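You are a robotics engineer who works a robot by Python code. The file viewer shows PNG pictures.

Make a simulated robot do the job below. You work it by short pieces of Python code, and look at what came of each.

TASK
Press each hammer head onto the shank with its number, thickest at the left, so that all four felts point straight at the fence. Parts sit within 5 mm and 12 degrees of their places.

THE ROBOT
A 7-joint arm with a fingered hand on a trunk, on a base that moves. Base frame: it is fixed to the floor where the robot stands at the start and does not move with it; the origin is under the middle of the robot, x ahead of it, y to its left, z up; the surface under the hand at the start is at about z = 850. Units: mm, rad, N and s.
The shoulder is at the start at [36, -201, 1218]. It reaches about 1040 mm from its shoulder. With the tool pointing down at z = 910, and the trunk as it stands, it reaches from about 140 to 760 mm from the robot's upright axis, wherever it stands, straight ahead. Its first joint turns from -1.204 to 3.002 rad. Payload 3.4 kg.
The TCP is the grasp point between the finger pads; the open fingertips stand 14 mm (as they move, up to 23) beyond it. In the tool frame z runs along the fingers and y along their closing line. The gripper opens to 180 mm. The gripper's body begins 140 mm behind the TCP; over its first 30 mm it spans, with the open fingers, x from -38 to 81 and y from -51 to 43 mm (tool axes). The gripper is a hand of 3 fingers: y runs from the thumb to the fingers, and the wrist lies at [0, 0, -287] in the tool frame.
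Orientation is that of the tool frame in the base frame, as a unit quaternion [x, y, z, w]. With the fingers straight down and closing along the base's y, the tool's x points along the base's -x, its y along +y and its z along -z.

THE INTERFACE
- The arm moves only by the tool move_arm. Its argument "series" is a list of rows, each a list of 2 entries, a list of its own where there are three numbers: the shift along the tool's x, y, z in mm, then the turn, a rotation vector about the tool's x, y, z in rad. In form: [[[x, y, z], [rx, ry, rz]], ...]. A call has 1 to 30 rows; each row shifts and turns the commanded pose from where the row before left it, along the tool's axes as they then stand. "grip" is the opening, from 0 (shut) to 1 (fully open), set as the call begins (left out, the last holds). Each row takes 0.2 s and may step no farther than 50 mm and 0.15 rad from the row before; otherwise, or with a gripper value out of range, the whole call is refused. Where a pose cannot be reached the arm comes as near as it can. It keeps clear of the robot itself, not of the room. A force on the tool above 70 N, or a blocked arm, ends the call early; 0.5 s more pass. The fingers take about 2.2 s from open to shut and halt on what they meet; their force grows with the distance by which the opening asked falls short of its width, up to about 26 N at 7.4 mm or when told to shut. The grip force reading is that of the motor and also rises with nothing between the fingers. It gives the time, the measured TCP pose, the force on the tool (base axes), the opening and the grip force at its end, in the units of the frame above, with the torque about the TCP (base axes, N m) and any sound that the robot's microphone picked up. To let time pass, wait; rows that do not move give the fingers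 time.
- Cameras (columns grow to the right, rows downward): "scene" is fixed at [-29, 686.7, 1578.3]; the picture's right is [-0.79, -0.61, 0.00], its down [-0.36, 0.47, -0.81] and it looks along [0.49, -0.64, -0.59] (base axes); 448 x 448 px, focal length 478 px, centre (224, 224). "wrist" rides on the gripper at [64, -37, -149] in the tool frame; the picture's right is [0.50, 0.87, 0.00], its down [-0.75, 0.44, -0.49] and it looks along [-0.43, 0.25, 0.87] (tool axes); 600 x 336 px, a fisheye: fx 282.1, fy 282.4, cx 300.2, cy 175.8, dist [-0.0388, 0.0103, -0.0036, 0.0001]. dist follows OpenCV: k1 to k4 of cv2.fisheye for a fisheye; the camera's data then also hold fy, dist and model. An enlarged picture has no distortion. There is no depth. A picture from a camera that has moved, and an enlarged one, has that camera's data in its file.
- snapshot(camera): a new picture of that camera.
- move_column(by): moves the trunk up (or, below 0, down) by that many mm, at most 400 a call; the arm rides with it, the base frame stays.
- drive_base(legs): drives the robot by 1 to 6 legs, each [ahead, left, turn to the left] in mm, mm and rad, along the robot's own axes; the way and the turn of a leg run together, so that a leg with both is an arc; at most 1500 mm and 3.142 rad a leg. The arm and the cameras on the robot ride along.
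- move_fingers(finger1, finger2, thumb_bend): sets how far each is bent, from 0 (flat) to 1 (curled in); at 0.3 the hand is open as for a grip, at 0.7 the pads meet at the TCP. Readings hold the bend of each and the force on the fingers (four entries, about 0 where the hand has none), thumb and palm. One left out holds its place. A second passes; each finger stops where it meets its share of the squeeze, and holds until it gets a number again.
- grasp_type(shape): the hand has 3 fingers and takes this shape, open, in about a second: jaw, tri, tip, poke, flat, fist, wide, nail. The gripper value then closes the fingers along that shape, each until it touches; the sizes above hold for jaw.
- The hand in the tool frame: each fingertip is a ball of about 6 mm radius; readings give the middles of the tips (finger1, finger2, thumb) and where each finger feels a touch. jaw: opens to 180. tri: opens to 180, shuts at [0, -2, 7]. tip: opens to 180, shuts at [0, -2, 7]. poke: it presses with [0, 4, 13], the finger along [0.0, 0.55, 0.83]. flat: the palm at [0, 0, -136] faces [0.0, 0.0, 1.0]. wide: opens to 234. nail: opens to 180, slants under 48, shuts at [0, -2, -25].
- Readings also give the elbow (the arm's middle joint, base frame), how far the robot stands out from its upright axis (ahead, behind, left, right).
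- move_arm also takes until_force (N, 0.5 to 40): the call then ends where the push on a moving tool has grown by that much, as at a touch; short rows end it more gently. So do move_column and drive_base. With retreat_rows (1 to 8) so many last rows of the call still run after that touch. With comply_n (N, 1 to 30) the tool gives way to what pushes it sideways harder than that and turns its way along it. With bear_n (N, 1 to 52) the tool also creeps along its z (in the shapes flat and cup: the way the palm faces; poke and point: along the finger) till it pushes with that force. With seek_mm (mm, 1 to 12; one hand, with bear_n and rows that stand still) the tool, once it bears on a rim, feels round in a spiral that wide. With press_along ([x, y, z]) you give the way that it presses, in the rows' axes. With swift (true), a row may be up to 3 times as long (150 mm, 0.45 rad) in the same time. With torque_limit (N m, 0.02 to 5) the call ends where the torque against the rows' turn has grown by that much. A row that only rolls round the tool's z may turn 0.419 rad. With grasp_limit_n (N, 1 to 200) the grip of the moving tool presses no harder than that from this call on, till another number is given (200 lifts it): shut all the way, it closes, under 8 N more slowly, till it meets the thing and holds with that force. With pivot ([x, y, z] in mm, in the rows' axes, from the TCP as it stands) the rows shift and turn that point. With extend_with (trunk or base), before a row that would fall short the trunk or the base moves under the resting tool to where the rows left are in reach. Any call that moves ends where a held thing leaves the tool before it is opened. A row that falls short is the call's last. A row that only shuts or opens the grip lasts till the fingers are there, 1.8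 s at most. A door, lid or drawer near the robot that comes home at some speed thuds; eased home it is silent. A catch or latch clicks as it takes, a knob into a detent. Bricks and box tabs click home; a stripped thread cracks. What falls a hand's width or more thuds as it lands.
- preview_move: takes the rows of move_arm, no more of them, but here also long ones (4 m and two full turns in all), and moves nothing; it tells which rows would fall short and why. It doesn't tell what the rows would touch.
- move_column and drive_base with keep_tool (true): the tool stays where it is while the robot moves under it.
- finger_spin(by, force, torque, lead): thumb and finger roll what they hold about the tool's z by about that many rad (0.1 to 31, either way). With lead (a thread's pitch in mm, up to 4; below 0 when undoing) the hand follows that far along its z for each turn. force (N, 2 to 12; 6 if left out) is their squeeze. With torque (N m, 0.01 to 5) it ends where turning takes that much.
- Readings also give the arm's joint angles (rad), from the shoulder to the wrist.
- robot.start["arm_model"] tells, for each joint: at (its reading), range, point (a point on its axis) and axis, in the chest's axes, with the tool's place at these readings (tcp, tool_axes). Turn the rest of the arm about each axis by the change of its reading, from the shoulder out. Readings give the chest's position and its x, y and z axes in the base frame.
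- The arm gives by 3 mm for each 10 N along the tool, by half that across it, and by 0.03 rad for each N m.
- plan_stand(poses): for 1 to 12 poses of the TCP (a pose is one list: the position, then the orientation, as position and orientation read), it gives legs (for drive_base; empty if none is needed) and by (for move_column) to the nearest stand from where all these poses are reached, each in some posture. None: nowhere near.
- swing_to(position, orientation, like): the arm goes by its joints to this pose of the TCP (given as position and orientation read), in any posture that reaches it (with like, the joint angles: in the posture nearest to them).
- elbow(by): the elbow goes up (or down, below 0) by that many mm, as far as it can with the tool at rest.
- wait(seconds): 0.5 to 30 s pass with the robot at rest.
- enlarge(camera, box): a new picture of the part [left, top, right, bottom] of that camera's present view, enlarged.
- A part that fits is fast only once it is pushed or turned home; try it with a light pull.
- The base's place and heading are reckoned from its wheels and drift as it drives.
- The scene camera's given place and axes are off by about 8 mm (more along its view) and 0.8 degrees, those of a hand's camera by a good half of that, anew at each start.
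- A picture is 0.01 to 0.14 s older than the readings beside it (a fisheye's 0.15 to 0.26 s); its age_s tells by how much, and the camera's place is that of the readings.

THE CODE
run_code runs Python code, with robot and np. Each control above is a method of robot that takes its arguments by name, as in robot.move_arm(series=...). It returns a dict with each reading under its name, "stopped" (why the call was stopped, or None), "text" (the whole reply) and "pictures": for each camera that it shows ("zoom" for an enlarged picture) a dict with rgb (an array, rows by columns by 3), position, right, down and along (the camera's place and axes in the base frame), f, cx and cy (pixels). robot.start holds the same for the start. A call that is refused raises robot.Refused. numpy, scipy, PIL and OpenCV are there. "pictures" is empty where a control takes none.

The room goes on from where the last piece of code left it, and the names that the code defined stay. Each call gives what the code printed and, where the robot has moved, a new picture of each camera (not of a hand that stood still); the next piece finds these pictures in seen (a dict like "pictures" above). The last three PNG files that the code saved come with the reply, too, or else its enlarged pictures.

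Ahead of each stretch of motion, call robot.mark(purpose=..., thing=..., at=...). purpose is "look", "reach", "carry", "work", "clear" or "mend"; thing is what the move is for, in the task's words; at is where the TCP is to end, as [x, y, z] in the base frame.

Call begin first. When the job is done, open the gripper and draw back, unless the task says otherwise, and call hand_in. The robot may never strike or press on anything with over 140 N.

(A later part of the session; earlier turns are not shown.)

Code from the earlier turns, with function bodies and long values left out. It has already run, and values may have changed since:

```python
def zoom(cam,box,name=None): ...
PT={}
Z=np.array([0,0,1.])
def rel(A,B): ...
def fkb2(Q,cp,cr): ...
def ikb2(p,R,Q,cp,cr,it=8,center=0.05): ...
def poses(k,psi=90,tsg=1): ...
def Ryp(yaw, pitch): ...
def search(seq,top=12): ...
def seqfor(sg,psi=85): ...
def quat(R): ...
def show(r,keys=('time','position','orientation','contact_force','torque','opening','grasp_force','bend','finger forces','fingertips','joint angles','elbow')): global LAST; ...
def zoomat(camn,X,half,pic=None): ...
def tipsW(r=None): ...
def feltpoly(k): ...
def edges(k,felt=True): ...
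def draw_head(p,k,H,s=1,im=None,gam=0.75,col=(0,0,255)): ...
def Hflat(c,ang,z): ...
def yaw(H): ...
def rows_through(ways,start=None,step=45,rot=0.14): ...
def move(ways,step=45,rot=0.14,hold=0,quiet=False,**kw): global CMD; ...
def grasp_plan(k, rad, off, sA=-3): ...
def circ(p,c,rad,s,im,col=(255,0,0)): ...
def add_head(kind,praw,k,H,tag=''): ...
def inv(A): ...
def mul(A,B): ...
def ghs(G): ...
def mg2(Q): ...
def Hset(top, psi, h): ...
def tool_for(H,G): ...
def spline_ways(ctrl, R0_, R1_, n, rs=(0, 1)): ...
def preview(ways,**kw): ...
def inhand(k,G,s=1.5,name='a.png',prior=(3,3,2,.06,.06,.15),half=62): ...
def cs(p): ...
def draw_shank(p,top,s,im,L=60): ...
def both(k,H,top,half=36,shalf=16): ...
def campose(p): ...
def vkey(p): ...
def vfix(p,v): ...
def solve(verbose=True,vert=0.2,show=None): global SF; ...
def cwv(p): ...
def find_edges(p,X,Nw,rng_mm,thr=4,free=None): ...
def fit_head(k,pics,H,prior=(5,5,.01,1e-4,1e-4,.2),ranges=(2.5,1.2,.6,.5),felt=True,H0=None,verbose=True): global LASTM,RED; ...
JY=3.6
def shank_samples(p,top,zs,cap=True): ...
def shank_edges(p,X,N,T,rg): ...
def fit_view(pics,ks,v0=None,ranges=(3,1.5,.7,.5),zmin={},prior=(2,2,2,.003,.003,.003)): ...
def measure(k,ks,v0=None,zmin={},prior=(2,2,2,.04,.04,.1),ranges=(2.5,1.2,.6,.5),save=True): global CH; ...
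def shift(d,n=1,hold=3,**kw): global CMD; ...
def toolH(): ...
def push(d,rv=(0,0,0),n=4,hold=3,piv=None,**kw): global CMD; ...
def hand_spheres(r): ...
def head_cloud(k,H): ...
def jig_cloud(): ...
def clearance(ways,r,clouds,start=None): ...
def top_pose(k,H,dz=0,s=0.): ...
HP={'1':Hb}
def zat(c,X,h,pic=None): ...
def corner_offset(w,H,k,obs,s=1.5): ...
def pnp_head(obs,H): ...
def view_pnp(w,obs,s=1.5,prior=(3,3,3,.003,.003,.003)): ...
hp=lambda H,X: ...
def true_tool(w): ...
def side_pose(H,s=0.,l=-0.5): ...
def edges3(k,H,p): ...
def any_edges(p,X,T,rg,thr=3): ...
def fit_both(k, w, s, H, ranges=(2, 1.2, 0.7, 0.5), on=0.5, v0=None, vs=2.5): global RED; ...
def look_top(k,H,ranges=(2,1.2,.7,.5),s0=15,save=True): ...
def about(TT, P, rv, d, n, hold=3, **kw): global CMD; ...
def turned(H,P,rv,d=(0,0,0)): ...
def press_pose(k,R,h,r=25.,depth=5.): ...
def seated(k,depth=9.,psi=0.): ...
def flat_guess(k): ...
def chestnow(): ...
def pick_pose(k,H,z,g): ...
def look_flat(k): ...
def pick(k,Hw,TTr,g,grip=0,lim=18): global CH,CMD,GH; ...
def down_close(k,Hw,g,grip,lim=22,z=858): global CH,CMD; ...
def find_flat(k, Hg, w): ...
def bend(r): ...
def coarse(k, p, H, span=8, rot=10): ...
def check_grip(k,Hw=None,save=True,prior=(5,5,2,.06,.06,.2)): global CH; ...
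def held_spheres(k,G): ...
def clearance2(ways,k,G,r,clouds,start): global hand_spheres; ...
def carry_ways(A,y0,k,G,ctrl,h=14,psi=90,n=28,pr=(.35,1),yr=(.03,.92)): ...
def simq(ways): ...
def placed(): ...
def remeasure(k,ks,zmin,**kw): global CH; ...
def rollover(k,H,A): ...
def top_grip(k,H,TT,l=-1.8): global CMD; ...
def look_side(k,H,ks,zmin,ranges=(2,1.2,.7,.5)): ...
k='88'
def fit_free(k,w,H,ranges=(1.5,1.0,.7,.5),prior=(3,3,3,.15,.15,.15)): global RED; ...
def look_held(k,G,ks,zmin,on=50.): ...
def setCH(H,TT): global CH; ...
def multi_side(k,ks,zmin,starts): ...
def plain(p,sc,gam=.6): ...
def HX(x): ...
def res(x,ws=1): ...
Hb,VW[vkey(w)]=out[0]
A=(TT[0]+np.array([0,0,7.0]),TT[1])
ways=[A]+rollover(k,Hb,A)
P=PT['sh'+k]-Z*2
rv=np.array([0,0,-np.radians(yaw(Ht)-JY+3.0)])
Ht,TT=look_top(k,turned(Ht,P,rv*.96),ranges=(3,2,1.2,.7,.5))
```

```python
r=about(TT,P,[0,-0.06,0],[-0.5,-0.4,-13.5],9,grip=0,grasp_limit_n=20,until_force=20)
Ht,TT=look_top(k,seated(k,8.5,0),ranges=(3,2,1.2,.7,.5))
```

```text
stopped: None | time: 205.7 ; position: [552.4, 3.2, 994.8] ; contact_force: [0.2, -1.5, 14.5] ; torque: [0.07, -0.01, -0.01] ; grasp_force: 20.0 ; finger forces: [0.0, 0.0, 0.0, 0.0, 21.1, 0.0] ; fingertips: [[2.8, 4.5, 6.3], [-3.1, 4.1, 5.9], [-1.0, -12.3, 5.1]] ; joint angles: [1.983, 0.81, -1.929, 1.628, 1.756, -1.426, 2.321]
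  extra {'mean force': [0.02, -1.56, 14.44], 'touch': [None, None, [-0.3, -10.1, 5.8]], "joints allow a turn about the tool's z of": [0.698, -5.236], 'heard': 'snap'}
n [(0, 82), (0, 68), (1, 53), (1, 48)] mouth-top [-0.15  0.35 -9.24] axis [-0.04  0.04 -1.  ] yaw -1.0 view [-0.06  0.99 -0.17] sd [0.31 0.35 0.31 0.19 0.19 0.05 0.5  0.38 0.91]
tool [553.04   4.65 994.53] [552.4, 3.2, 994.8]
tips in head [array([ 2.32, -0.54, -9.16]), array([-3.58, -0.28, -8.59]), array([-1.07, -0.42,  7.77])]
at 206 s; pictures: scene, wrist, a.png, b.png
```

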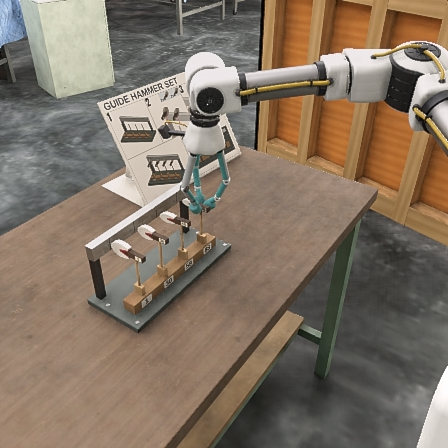

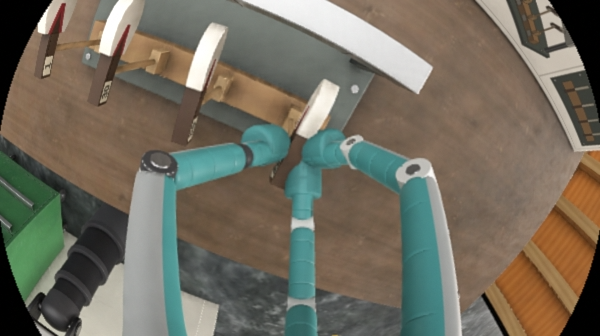

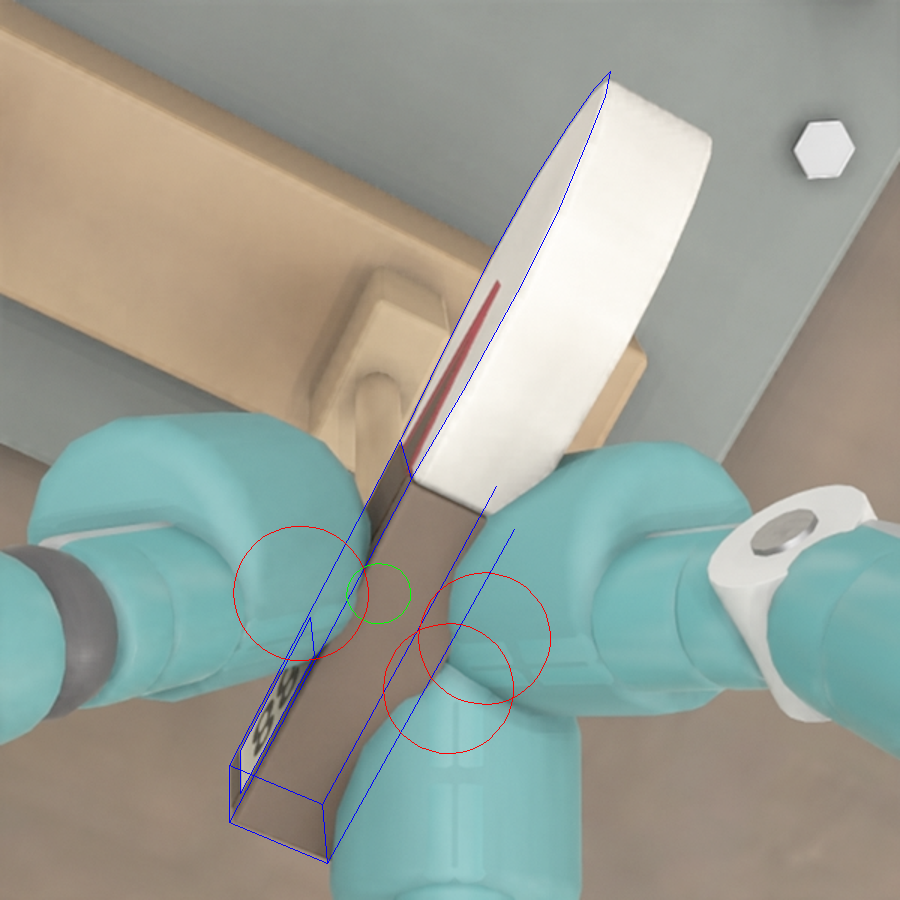

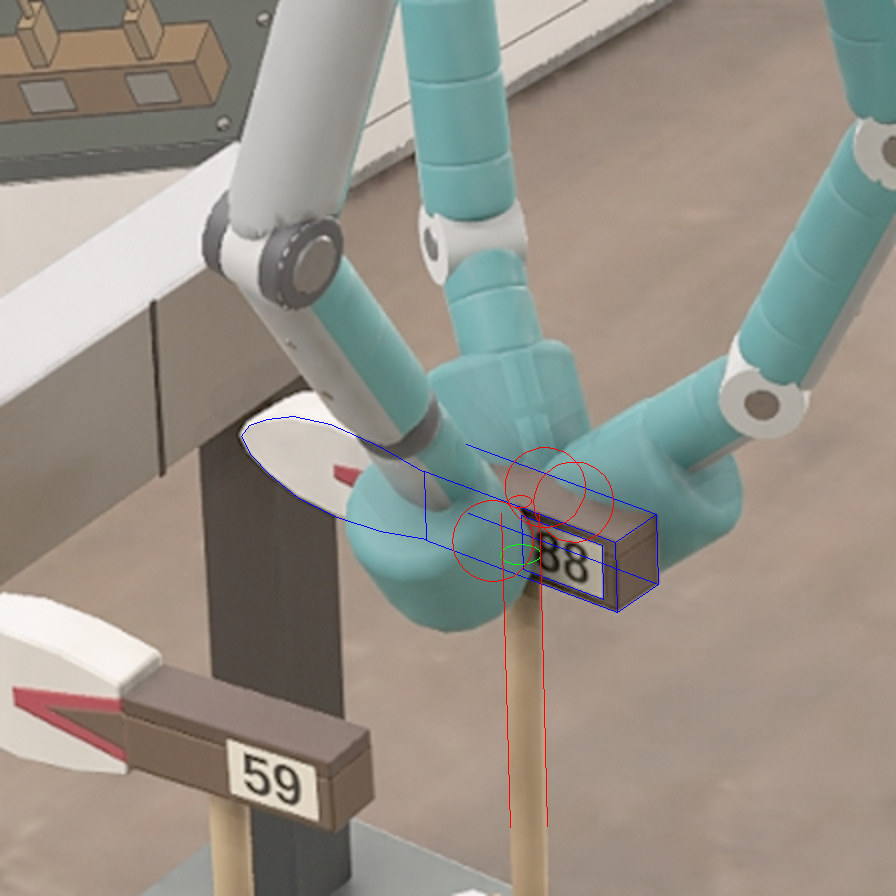

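```python
HP['88']=seated('88',9,-1)
A=(TT[0]-Z*4.2,TT[1]); E=np.array([490,30,1125.])
W=[(TT[0]+Z*0.3,TT[1]),(TT[0]+Z*3,TT[1]),(TT[0]+Z*14,TT[1])]
W+=spline_ways([W[-1][0],W[-1][0]+Z*70,E],TT[1],Ryp(yaw(TT),0),6,(0.1,1))
clearance(W,[12,20,28,33,33,45,60,80,96],{'heads':placed(),'jig':jig_cloud()},A)
t=robot.preview_move(series=rows_through(W,start=A))['text']; print(t)
if 'every row is in reach' in t:
    robot.mark(purpose='clear',thing='hammer head 88',at=[float(x) for x in E])
    CMD=A; r=move(W[:5],grip=0.31,grasp_limit_n=200,quiet=True); print(r['stopped'],r['position'],r['contact_force'])
    r=move(W[5:],grip=1.0,hold=4)
    for j in ('1','30','59','88'):
        H0=HP[j]; w=zat('wrist',H0[0]+15*H0[1][:,0],40); s=zat('scene',H0[0]+14*H0[1][:,0],26); print(j,end=' ')
        Hf=fit_both(j,w,s,H0,(3,2,1.2,.7,.5))
    s=zoom('scene',[90,180,230,320]); plain(s,2,.85).save('a.png')
    w=zoom('wrist',[150,0,400,250]); plain(w,1.5,.85).save('b.png')
```

```text
heads [-3, 1, 6, 13, 29, 47, 67, 89, 107]
jig [-1, 6, 14, 23, 38, 51, 69, 86, 103]
table [122, 126, 131, 145, 167, 189, 210, 230, 249]
every row is in reach
fingertips at the last pose, as now bent (base frame): [[494.0, 25.0, 1116.0], [487.0, 25.0, 1117.0], [490.0, 42.0, 1117.0]]
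None [545.1, 8.0, 1049.7] [-0.5, -0.8, -1.2]
stopped: None | time: 209.1 ; position: [489.8, 27.9, 1119.7] ; orientation: [1.0, 0.009, -0.002, 0.0] ; contact_force: [0.0, 0.3, 0.2] ; torque: [0.01, 0.01, -0.02] ; opening: 180.3 ; grasp_force: 0.2 ; bend: [0.3, 0.3, 0.28] ; finger forces: [0.0, 0.0, 0.0, 0.0, 0.1, 0.0] ; fingertips: [[84.0, 48.1, 8.1], [-82.5, 47.4, 8.2], [-0.5, -97.8, 7.1]] ; joint angles: [2.187, 0.822, -1.845, 1.698, 1.962, -1.676, 2.393] ; elbow: [179.7, -161.6, 1366.6]
  extra {'mean force': [0.0, 0.02, 0.21], "joints allow a turn about the tool's z of": [0.698, -5.411]}
1 n [(0, 4), (1, 145), (1, 101)] mouth-top [ 0.1   0.47 -8.92] axis [-0.01  0.04 -1.  ] yaw -0.2 view [-0.38 -0.02  0.04] sd [0.37 0.29 0.38 0.32 0.18 0.13 0.56 2.5  2.49]
30 n [(0, 5), (1, 136), (1, 96)] mouth-top [-0.16  0.41 -8.98] axis [-0.05  0.03 -1.  ] yaw -2.1 view [-0.41 -0.12  0.01] sd [0.34 0.31 0.35 0.41 0.19 0.17 0.54 0.98 2.37]
59 n [(0, 66), (1, 121), (1, 91)] mouth-top [-0.16  0.11 -9.11] axis [-0.05  0.   -1.  ] yaw 3.8 view [-0.04  2.7   0.1 ] sd [0.33 0.33 0.34 0.52 0.21 0.21 0.39 0.37 1.85]
88 n [(0, 130), (0, 83), (1, 109), (1, 86)] mouth-top [-0.09  0.32 -9.19] axis [-0.04  0.03 -1.  ] yaw -1.0 view [-0.04  1.38 -0.65] sd [0.31 0.35 0.31 0.24 0.14 0.06 0.33 0.4  1.26]
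at 209 s; pictures: scene, wrist, a.png, b.png
```

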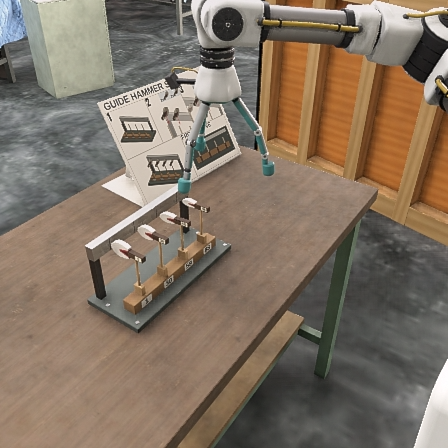

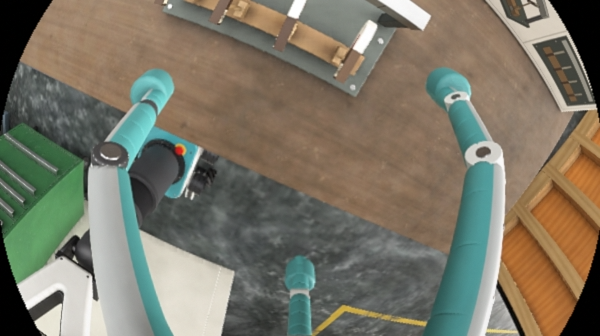

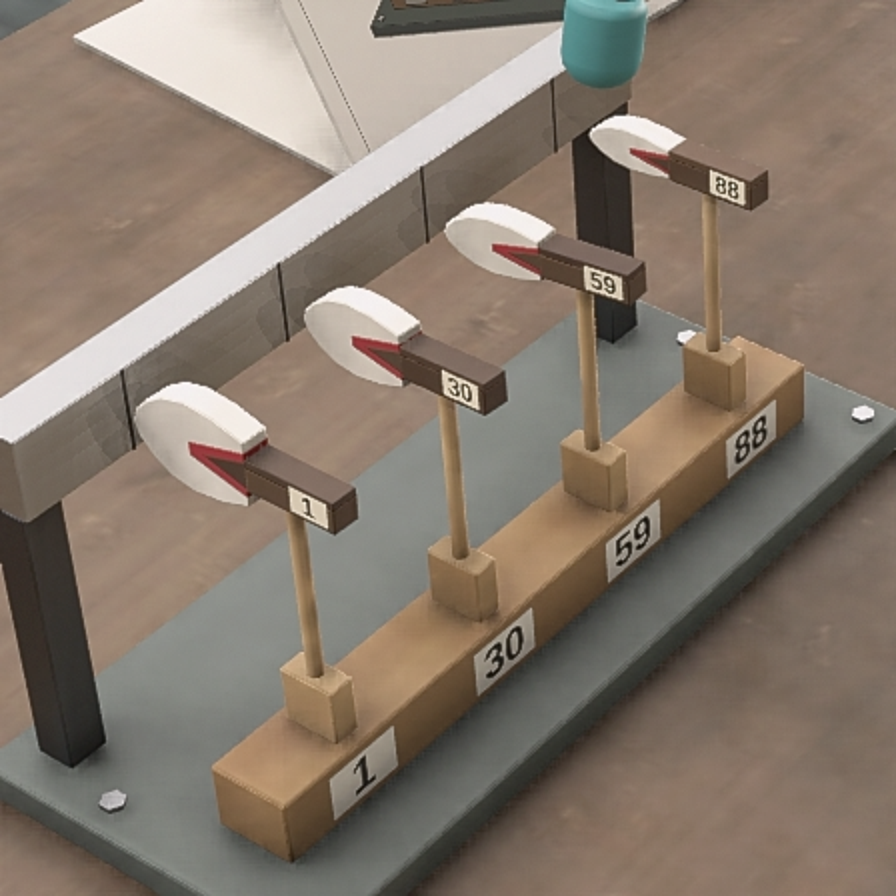

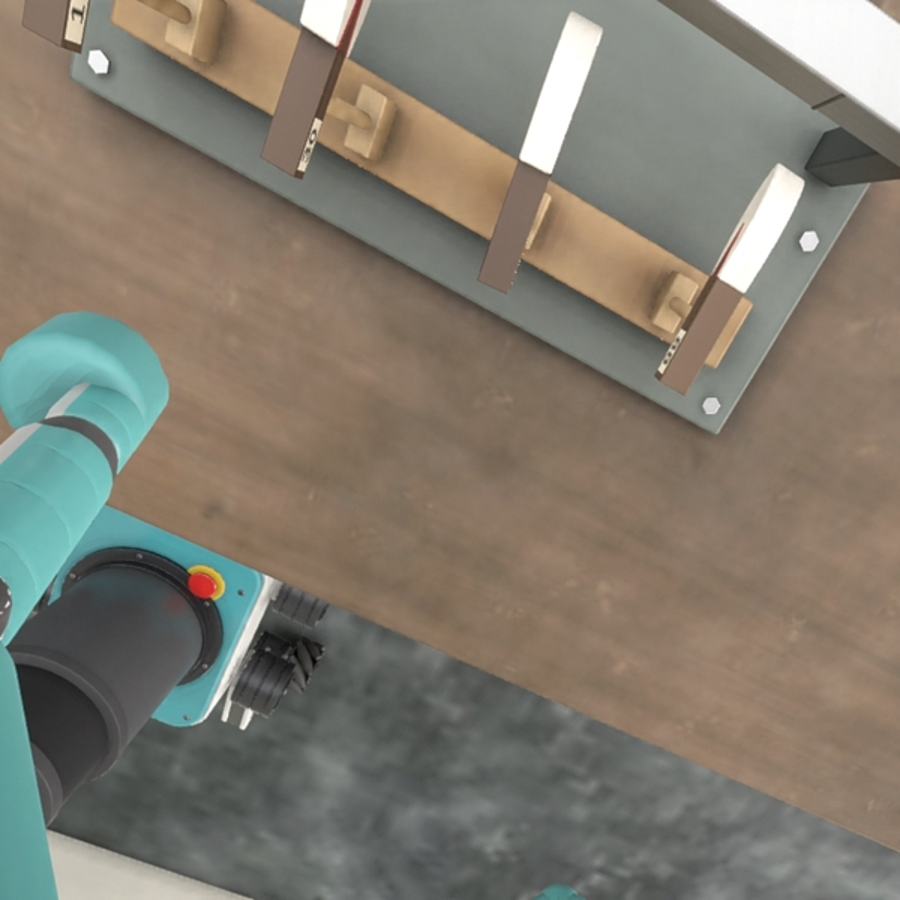

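Request:
hand_in()

```text
Handed in.
```

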